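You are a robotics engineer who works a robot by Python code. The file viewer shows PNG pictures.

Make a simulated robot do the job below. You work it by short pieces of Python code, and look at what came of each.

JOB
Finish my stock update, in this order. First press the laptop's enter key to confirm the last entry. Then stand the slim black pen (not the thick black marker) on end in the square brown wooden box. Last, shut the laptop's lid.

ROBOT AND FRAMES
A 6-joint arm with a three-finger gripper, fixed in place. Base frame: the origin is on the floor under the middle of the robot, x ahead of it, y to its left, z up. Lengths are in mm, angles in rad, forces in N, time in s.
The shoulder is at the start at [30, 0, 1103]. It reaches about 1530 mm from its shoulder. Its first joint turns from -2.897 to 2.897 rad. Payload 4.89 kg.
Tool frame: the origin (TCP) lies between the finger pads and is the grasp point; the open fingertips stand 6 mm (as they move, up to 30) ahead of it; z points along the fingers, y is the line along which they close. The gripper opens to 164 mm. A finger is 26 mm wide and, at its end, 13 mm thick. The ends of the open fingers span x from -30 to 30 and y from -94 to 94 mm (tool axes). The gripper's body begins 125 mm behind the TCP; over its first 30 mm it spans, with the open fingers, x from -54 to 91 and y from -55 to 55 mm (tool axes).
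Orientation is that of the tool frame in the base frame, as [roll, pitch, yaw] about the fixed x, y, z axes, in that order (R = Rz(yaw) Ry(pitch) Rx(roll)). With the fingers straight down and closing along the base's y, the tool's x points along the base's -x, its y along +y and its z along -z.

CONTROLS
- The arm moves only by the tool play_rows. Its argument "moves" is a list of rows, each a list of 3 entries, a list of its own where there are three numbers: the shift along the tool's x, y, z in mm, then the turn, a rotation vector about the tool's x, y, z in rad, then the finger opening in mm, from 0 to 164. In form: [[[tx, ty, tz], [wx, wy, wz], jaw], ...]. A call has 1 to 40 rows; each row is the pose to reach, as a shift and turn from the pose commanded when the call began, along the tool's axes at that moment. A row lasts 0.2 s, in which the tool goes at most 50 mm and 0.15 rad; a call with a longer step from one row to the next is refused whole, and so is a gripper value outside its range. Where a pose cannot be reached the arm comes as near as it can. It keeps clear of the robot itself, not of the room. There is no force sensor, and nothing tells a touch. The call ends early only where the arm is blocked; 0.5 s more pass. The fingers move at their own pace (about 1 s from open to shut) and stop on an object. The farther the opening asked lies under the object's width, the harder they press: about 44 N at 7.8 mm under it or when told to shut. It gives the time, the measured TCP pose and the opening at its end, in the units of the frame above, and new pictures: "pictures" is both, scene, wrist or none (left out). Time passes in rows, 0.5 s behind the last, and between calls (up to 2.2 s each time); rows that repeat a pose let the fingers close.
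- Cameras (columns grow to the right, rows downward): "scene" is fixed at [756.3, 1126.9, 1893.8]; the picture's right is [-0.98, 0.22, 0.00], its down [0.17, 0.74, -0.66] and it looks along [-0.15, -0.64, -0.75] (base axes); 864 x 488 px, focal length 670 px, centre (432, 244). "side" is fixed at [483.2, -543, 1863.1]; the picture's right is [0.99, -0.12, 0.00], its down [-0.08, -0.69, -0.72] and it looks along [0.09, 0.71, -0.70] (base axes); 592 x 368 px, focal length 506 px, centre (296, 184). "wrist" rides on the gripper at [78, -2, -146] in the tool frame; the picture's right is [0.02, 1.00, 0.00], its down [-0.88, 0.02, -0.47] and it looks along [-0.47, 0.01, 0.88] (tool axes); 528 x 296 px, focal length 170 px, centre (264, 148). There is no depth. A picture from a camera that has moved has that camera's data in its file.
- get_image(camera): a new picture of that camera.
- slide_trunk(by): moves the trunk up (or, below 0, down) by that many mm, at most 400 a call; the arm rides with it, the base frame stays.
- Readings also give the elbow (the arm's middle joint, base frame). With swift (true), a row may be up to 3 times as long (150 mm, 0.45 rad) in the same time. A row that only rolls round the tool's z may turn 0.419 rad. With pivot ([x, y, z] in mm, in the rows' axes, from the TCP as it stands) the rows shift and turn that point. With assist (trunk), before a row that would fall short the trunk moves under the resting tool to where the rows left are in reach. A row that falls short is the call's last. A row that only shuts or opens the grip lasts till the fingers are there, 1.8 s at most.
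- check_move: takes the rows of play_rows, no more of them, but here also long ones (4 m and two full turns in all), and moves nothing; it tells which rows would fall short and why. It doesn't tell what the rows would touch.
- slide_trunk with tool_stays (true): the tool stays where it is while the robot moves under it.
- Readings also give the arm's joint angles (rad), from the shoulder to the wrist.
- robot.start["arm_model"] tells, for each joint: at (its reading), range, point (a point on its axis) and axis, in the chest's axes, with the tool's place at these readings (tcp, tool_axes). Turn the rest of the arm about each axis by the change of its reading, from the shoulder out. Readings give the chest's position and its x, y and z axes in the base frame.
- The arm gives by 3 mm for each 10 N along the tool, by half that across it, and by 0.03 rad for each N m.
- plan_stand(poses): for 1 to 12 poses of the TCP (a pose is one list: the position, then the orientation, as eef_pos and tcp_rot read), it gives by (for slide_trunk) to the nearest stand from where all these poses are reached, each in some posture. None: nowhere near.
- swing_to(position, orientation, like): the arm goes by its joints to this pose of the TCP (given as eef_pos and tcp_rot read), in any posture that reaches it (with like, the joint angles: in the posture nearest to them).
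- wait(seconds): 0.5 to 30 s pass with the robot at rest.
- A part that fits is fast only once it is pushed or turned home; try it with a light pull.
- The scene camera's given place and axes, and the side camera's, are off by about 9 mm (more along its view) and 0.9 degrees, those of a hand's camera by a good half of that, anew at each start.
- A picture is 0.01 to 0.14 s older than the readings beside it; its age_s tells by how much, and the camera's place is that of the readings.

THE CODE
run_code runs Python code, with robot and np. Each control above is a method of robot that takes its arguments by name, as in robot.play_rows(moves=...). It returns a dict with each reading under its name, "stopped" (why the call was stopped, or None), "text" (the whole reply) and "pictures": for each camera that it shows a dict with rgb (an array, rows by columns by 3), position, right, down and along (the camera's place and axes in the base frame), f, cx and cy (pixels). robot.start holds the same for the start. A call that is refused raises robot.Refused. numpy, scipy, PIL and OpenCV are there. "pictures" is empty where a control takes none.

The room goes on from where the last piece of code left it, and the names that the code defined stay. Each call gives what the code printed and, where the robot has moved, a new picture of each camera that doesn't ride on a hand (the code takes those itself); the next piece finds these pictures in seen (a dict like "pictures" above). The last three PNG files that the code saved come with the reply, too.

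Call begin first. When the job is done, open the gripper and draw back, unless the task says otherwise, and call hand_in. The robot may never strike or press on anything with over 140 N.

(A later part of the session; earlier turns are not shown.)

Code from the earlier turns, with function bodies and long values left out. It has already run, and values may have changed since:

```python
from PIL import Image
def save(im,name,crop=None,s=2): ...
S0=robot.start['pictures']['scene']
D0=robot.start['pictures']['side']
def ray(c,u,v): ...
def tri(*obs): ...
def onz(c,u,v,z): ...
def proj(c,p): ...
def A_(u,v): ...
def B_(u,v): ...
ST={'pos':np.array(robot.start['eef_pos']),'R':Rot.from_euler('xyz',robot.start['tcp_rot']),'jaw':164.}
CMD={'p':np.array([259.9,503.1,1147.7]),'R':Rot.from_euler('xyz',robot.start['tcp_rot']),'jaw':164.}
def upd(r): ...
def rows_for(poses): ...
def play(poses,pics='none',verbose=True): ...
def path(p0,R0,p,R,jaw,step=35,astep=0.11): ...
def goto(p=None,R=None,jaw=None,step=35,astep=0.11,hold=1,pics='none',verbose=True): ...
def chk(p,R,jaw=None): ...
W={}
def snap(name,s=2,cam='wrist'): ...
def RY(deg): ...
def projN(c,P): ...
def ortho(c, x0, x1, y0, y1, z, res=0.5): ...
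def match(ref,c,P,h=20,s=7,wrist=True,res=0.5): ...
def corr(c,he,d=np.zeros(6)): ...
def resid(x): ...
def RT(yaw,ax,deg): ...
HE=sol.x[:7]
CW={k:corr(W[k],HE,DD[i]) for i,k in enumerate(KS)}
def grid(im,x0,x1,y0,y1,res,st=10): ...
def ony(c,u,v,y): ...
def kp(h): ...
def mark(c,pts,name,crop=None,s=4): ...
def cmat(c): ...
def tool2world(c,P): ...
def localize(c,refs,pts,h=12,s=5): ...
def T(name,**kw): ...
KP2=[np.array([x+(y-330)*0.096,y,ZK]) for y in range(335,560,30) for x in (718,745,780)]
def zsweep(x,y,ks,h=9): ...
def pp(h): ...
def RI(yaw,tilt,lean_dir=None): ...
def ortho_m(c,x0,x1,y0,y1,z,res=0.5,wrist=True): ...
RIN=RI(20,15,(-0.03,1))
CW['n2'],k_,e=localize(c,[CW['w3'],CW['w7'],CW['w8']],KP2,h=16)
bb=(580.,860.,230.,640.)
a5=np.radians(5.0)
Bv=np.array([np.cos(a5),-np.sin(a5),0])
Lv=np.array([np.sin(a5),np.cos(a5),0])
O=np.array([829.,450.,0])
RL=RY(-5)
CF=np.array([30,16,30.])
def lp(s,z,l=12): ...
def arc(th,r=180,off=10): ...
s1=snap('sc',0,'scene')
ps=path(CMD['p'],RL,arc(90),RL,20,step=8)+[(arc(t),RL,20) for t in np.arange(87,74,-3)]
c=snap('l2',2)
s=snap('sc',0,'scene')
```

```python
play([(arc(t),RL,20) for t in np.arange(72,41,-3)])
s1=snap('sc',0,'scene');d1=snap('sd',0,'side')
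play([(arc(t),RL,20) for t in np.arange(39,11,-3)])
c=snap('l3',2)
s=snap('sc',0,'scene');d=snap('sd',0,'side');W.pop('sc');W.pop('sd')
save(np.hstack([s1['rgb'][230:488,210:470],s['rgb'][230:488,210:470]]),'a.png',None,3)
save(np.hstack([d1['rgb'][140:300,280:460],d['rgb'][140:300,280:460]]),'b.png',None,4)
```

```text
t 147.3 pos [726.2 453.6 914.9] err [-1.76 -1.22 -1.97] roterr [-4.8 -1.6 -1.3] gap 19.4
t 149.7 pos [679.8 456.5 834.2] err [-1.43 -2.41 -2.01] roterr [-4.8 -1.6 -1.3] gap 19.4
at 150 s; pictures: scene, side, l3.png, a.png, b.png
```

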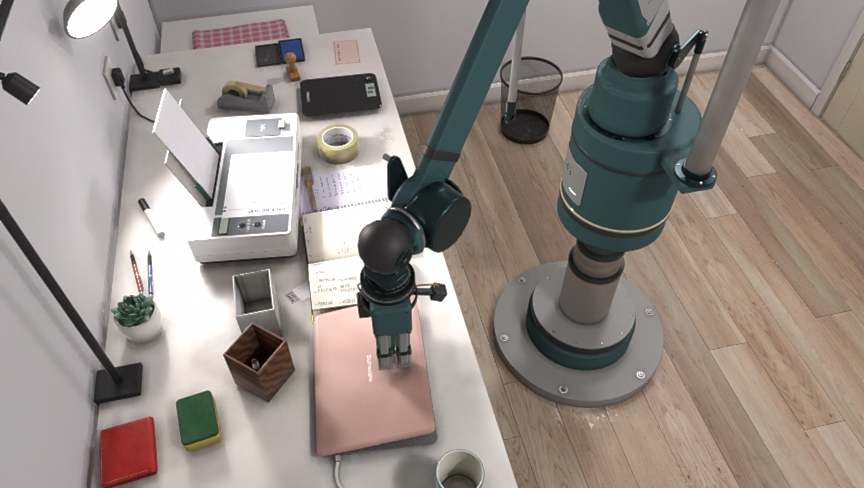

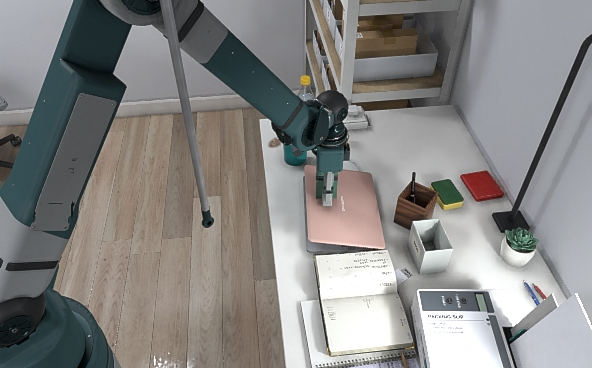

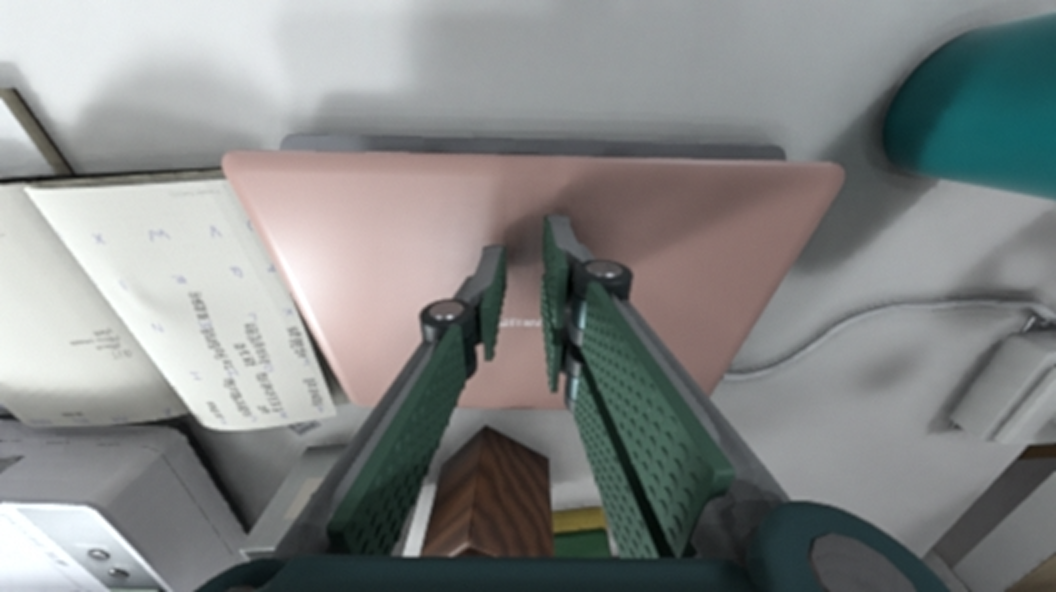

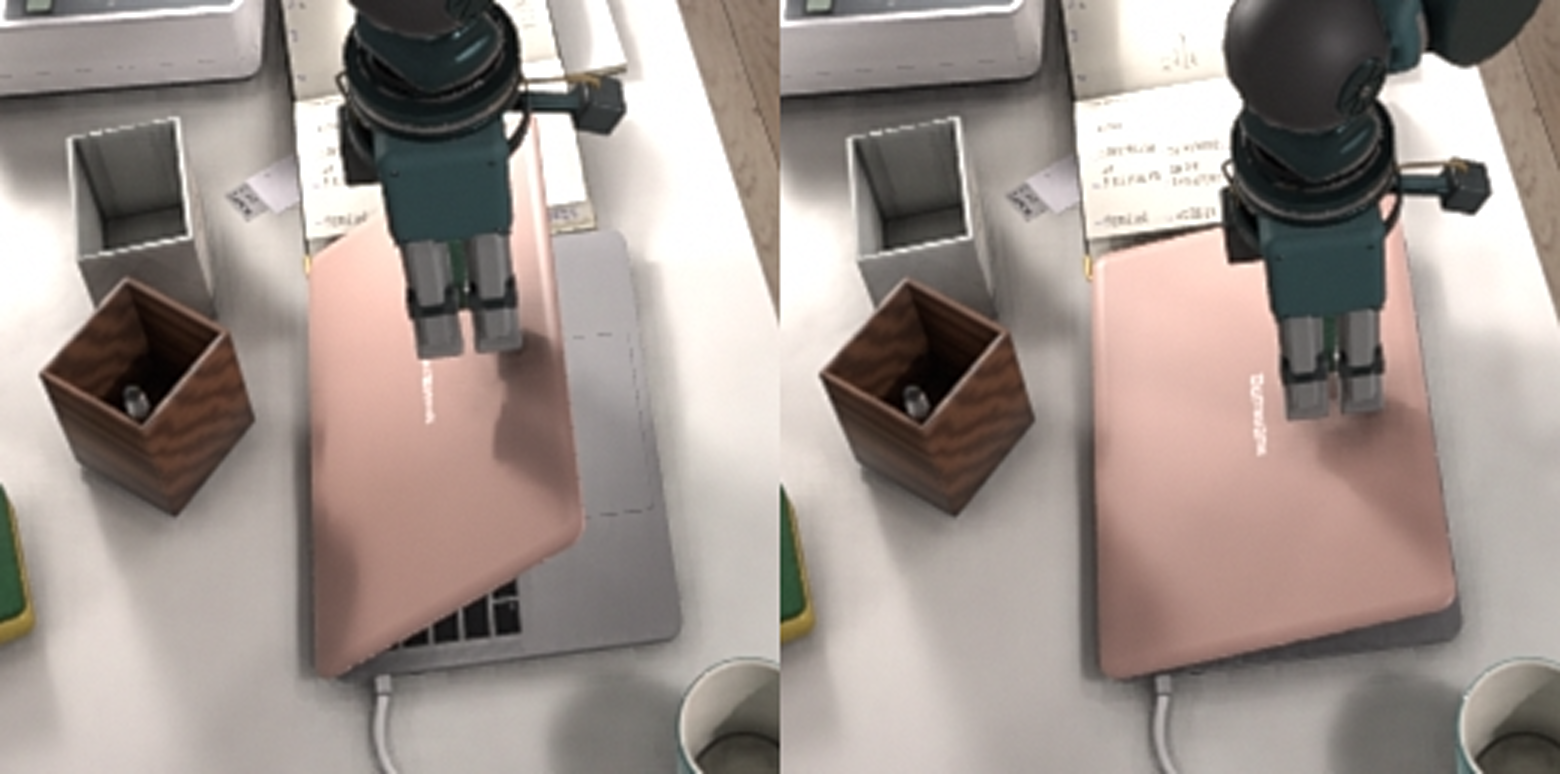

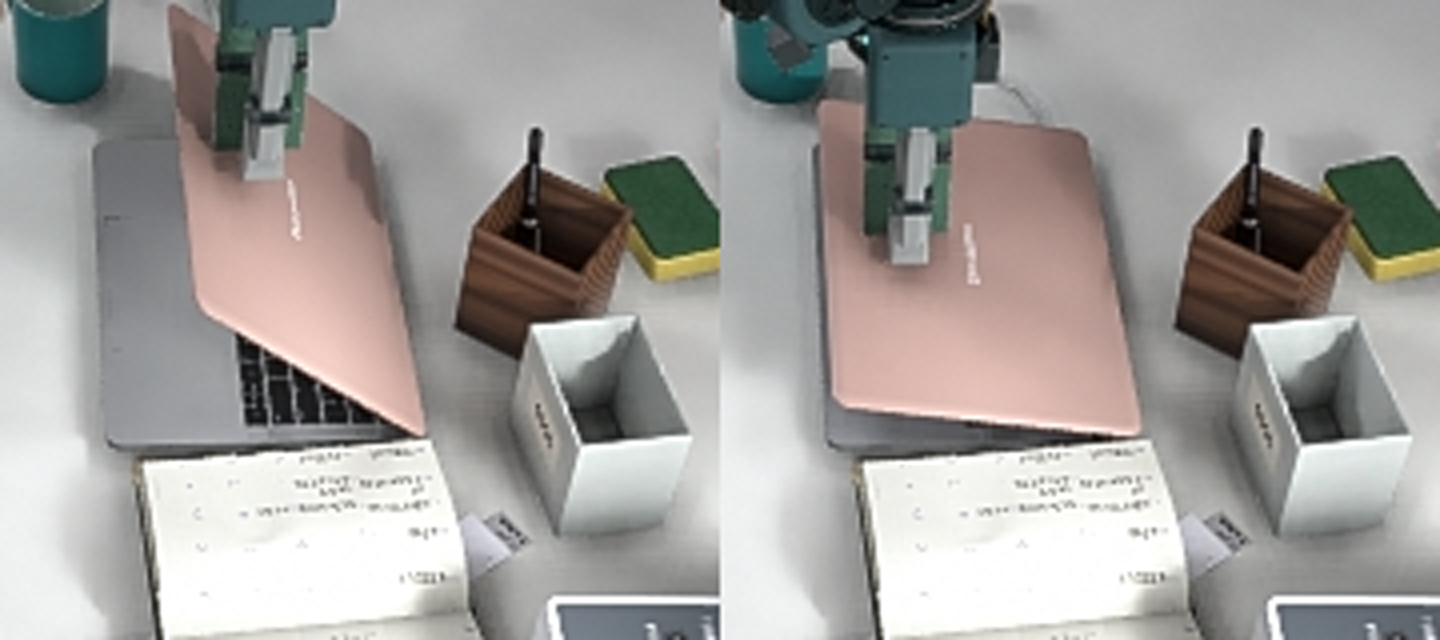

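```python
play([(arc(t),RL,20) for t in (10,8,6,4,3)])
ims=[]
for z in (775,773,771,769,767.5,766,764.5):
    goto(lp(-183,z),RL,hold=0,verbose=False)
    c=snap('l4',0);ims.append(c['rgb'][60:130,100:430])
    ze=ST['pos'][2]-CMD['p'][2];zc=tool2world(corr(c,HE),[0,0,0])[2]-CMD['p'][2]
    print(z,round(ze,1),round(zc,1),np.round((ST['R']*CMD['R'].inv()).as_rotvec()*1000,1),ST['gap'])
    if (ze+zc)/2>2.2: break
save(np.vstack(ims),'a.png',None,3)
s=snap('sc',0,'scene');d=snap('sd',0,'side');W.pop('sc');W.pop('sd')
save(s['rgb'][290:488,290:470],'b.png',None,5);save(d['rgb'][140:300,280:460],'c.png',None,5)
```

```text
t 151.0 pos [676.7 459.7 808.7] err [0.7  0.33 0.29] roterr [-4.6  0.4 -1.3] gap 19.4
775 -1.5 -0.7 [-4.6  0.4 -1.3] 19.4
773 -0.1 -0.5 [-4.6  0.4 -1.3] 19.4
771 -0.8 -1.1 [-4.6  0.4 -1.3] 19.4
769 -0.1 0.9 [-4.6  0.4 -1.3] 19.4
767.5 1.4 2.3 [-4.6  0.4 -1.3] 19.4
766 2.8 3.0 [-2.6  0.2 -1.3] 19.4
at 154 s; pictures: scene, side, a.png, b.png, c.png
```

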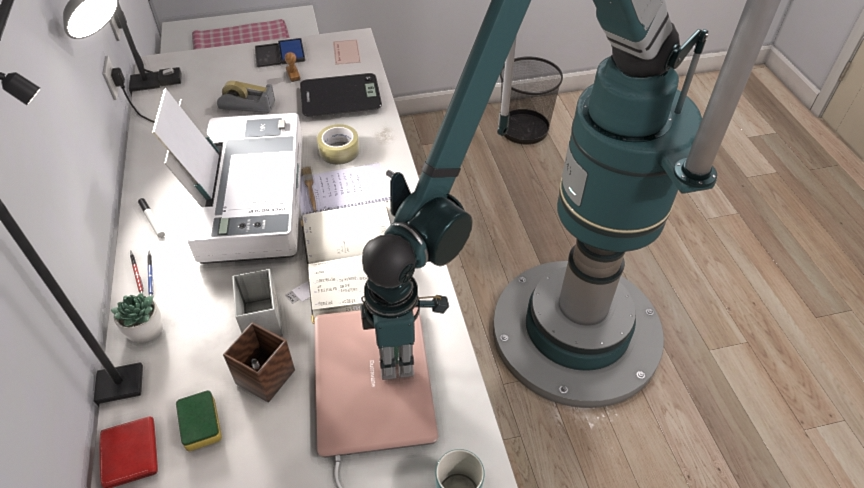

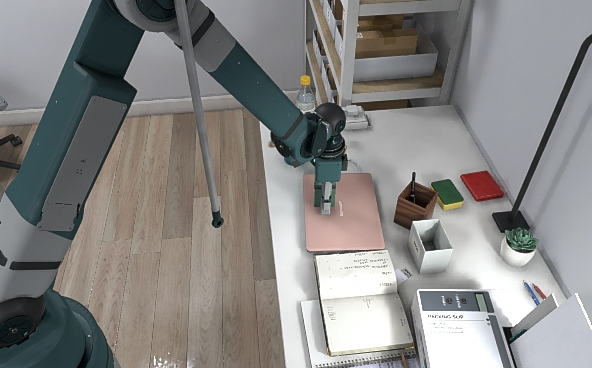

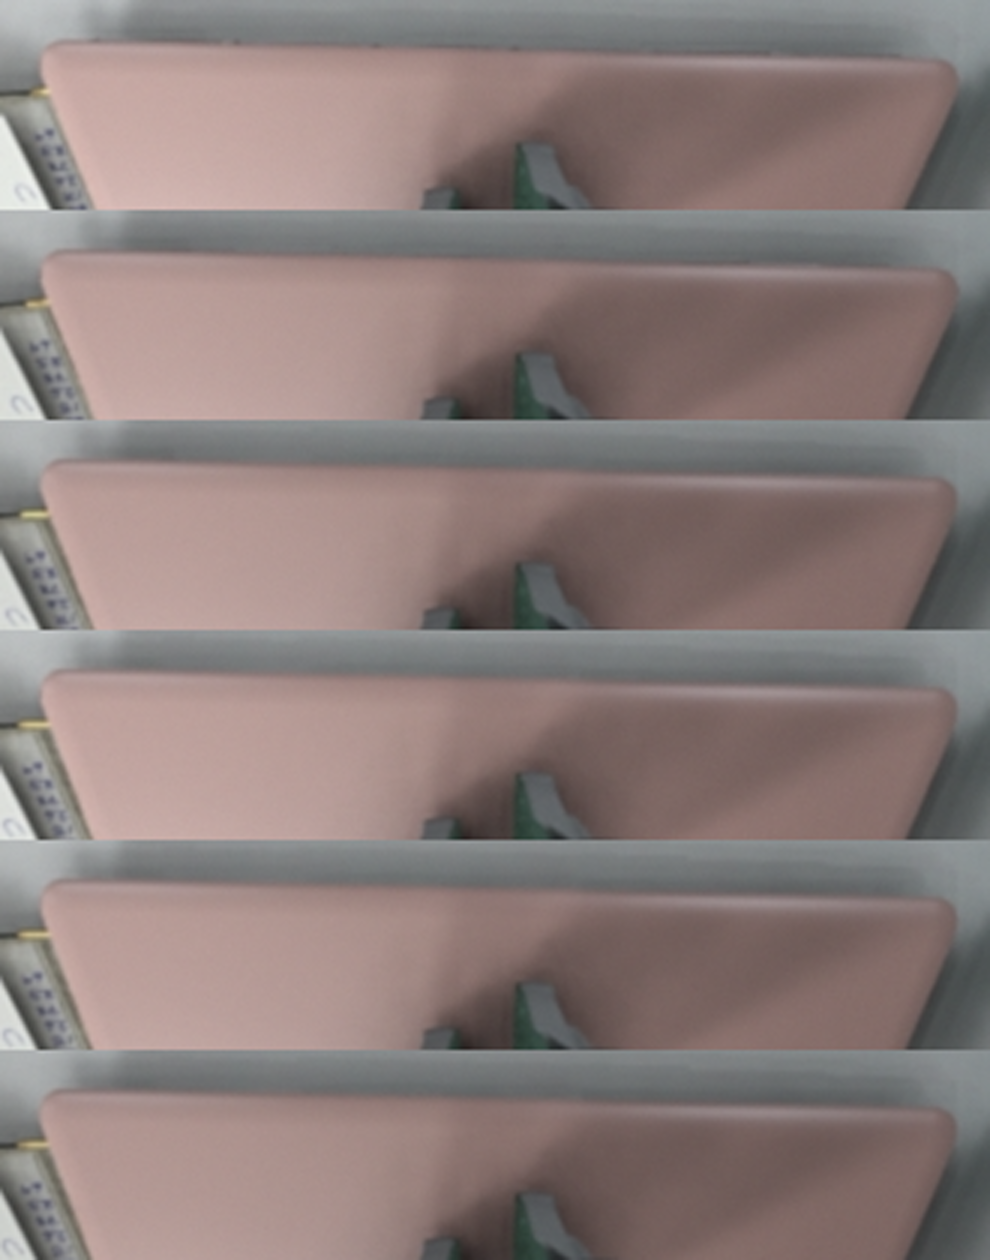

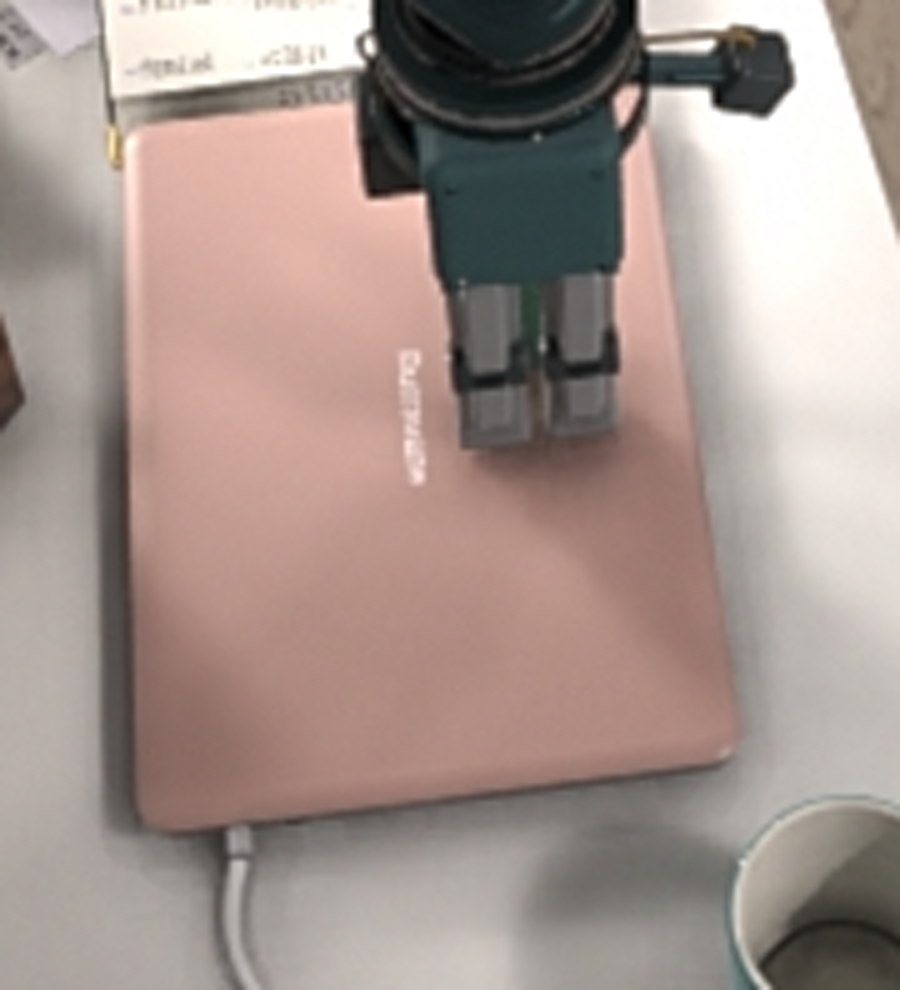

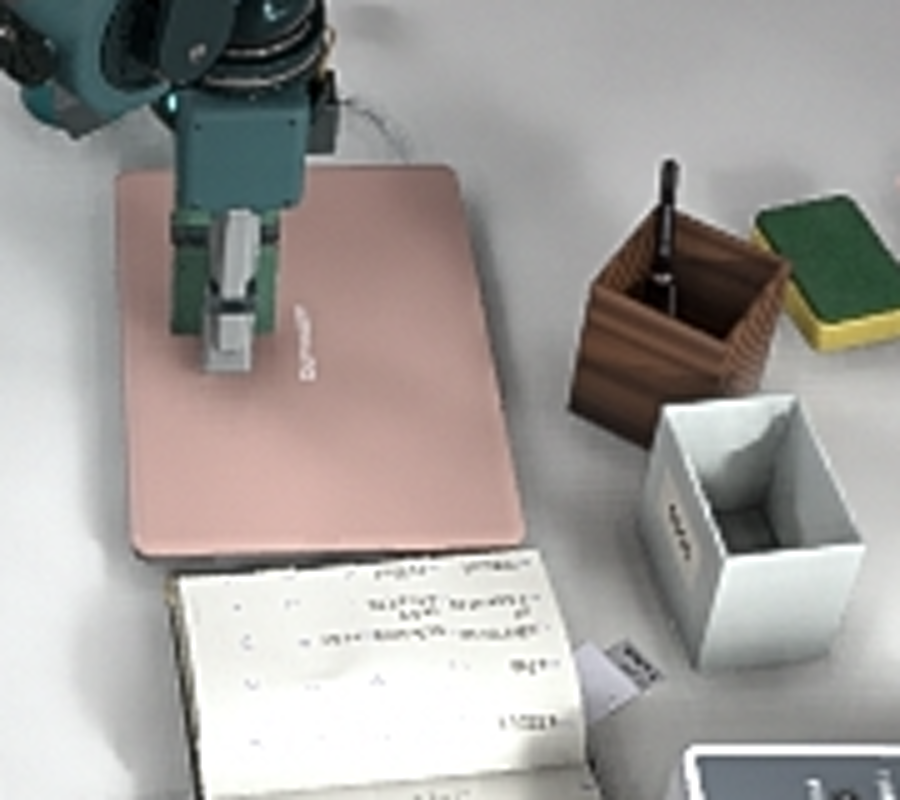

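```python
goto(lp(-183,790),RL,step=8,hold=0)
goto(lp(-200,880),RL,step=30)
goto([620,440,900],RL,jaw=164,hold=2)
goto([590,450,830],RT(-5,[0,1,0],-40));c=snap('f1',3)
goto([560,450,1000],RL)
goto([450,450,1120],RY(0))
robot.wait(seconds=3)
s=snap('sc',0,'scene');d=snap('sd',0,'side');W.pop('sc');W.pop('sd')
save(np.hstack([S0['rgb'][0:488,60:520],s['rgb'][0:488,60:520]]),'a.png',None,2)
save(np.hstack([D0['rgb'][60:368,250:592],d['rgb'][60:368,250:592]]),'b.png',None,2.6)
```

```text
t 154.7 pos [676.2 459.5 820.7] err [-0.03  0.15  0.7 ] roterr [-6.6  0.6 -1.3] gap 19.4
t 156.0 pos [661.  457.8 910.2] err [ 1.7  -3.03  0.2 ] roterr [-6.6  0.6 -1.3] gap 19.4
t 157.3 pos [619.2 438.7 899. ] err [-0.8 -1.3 -1. ] roterr [ 0.5 -1.  -1.3] gap 164.0
t 159.1 pos [588.6 450.6 827.6] err [-1.4  0.6 -2.4] roterr [-3.6 -8.7  2.9] gap 164.0
t 161.0 pos [557.9 450.2 998.2] err [-2.1  0.2 -1.8] roterr [ 1.1 -6.1  1.7] gap 164.0
t 162.6 pos [ 447.6  450.3 1117.5] err [-2.4  0.3 -2.5] roterr [-0.6 -1.  -0.6] gap 164.0
at 166 s; pictures: scene, side, f1.png, a.png, b.png
```

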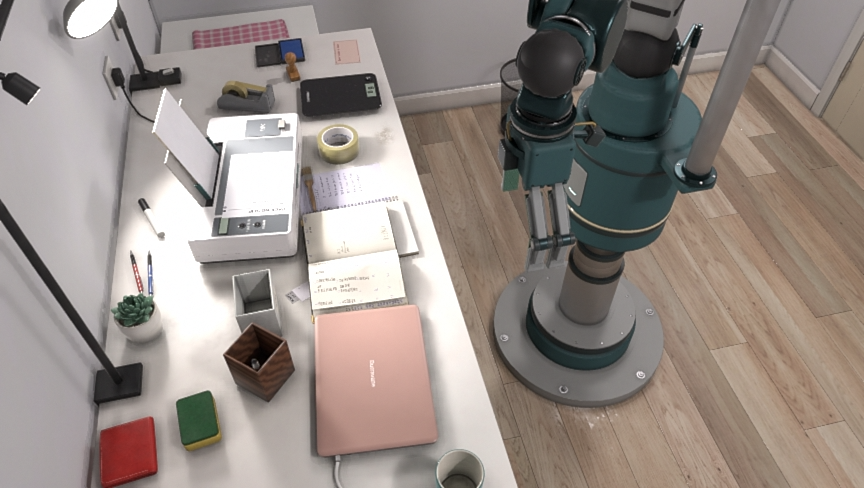

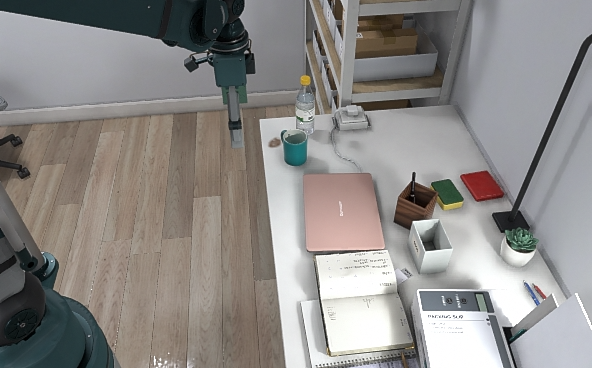

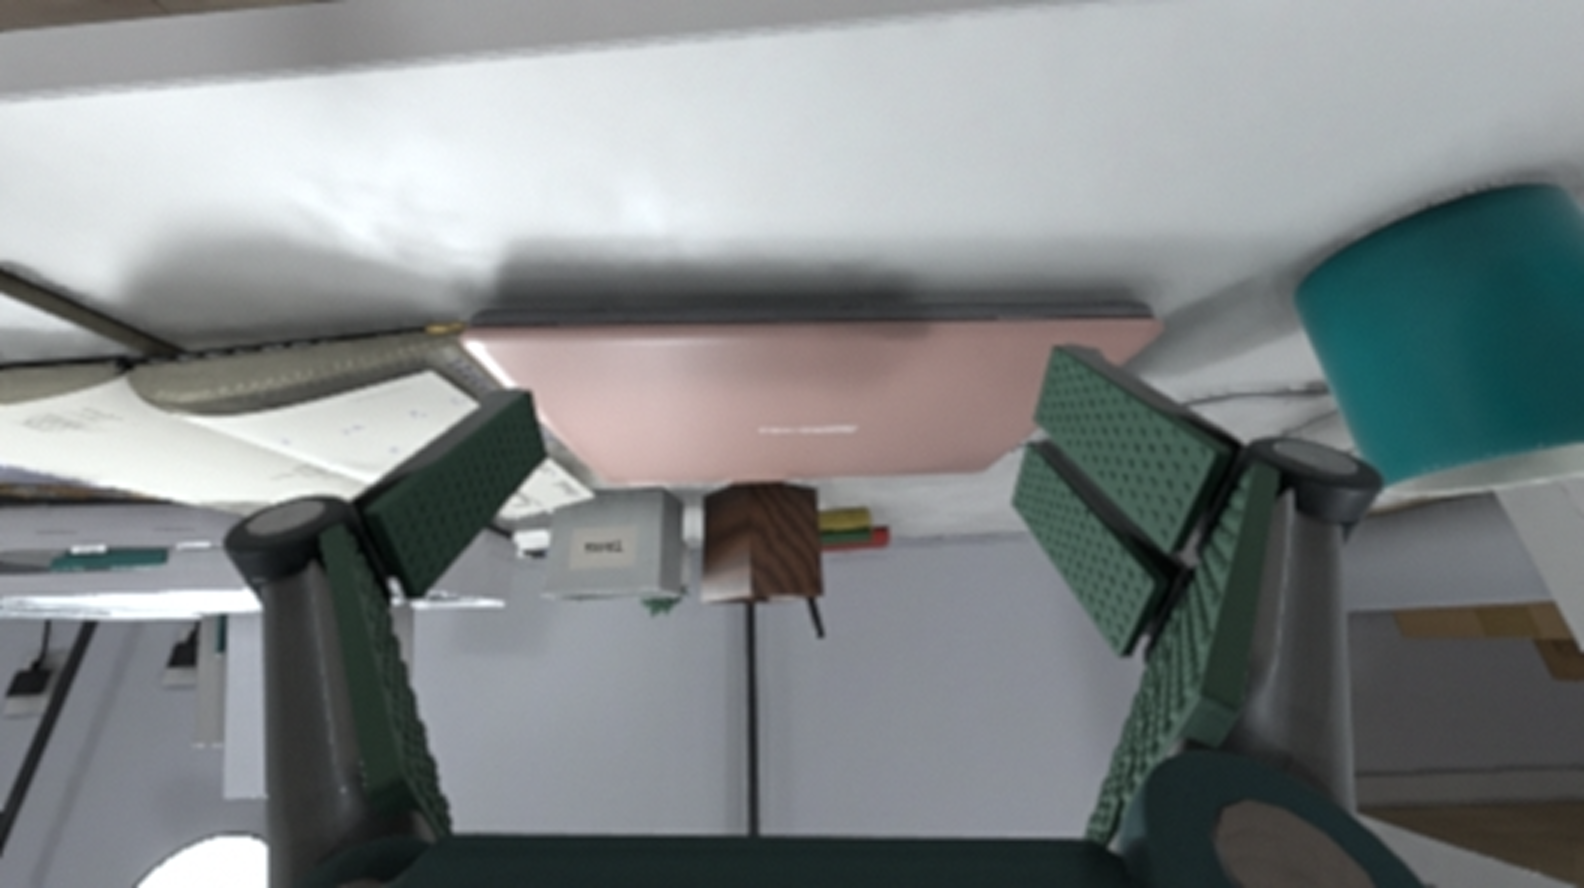

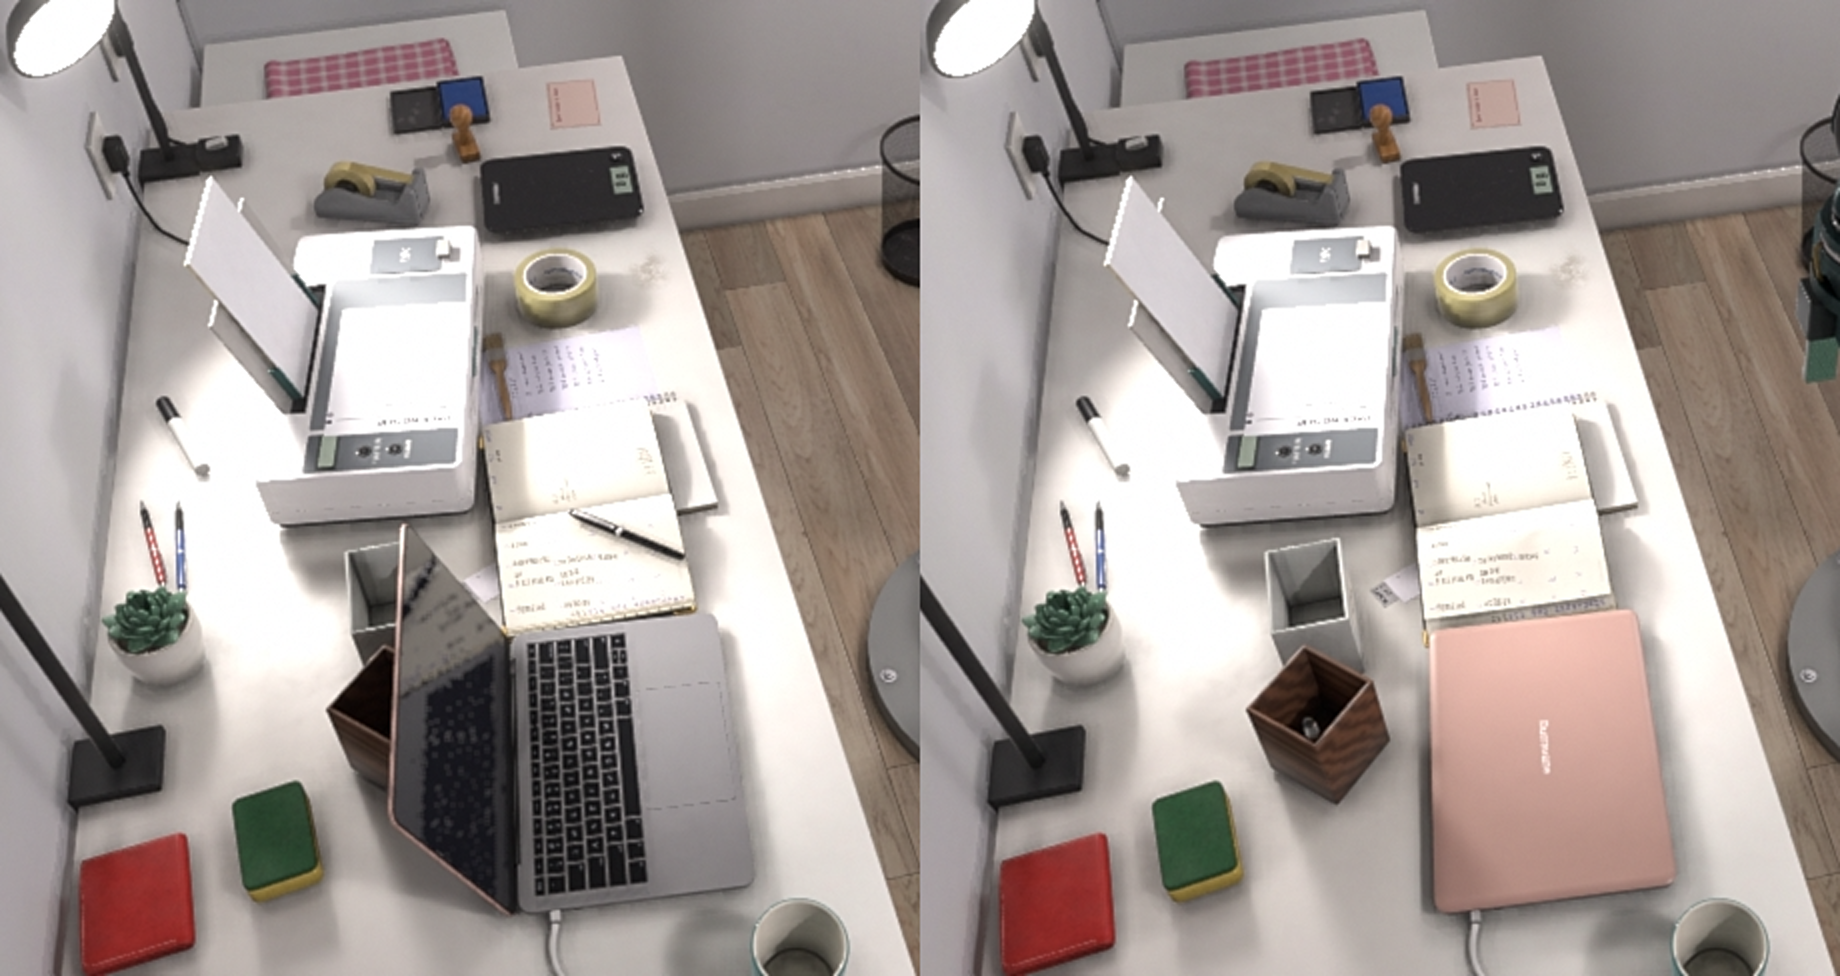

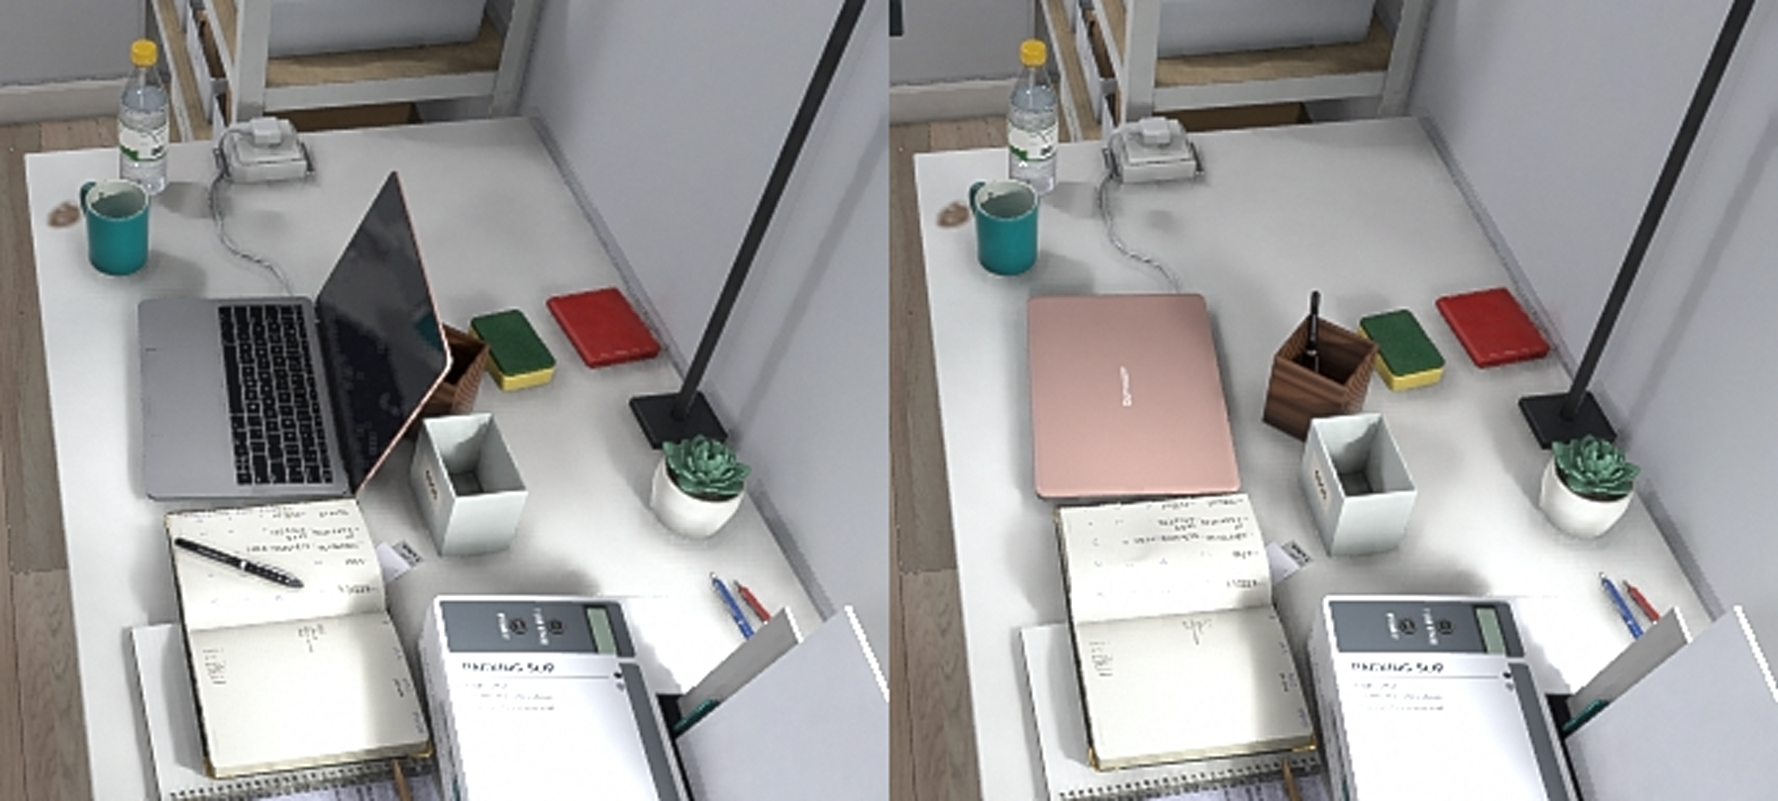

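Request:
hand_in()

```text
Handed in.
```

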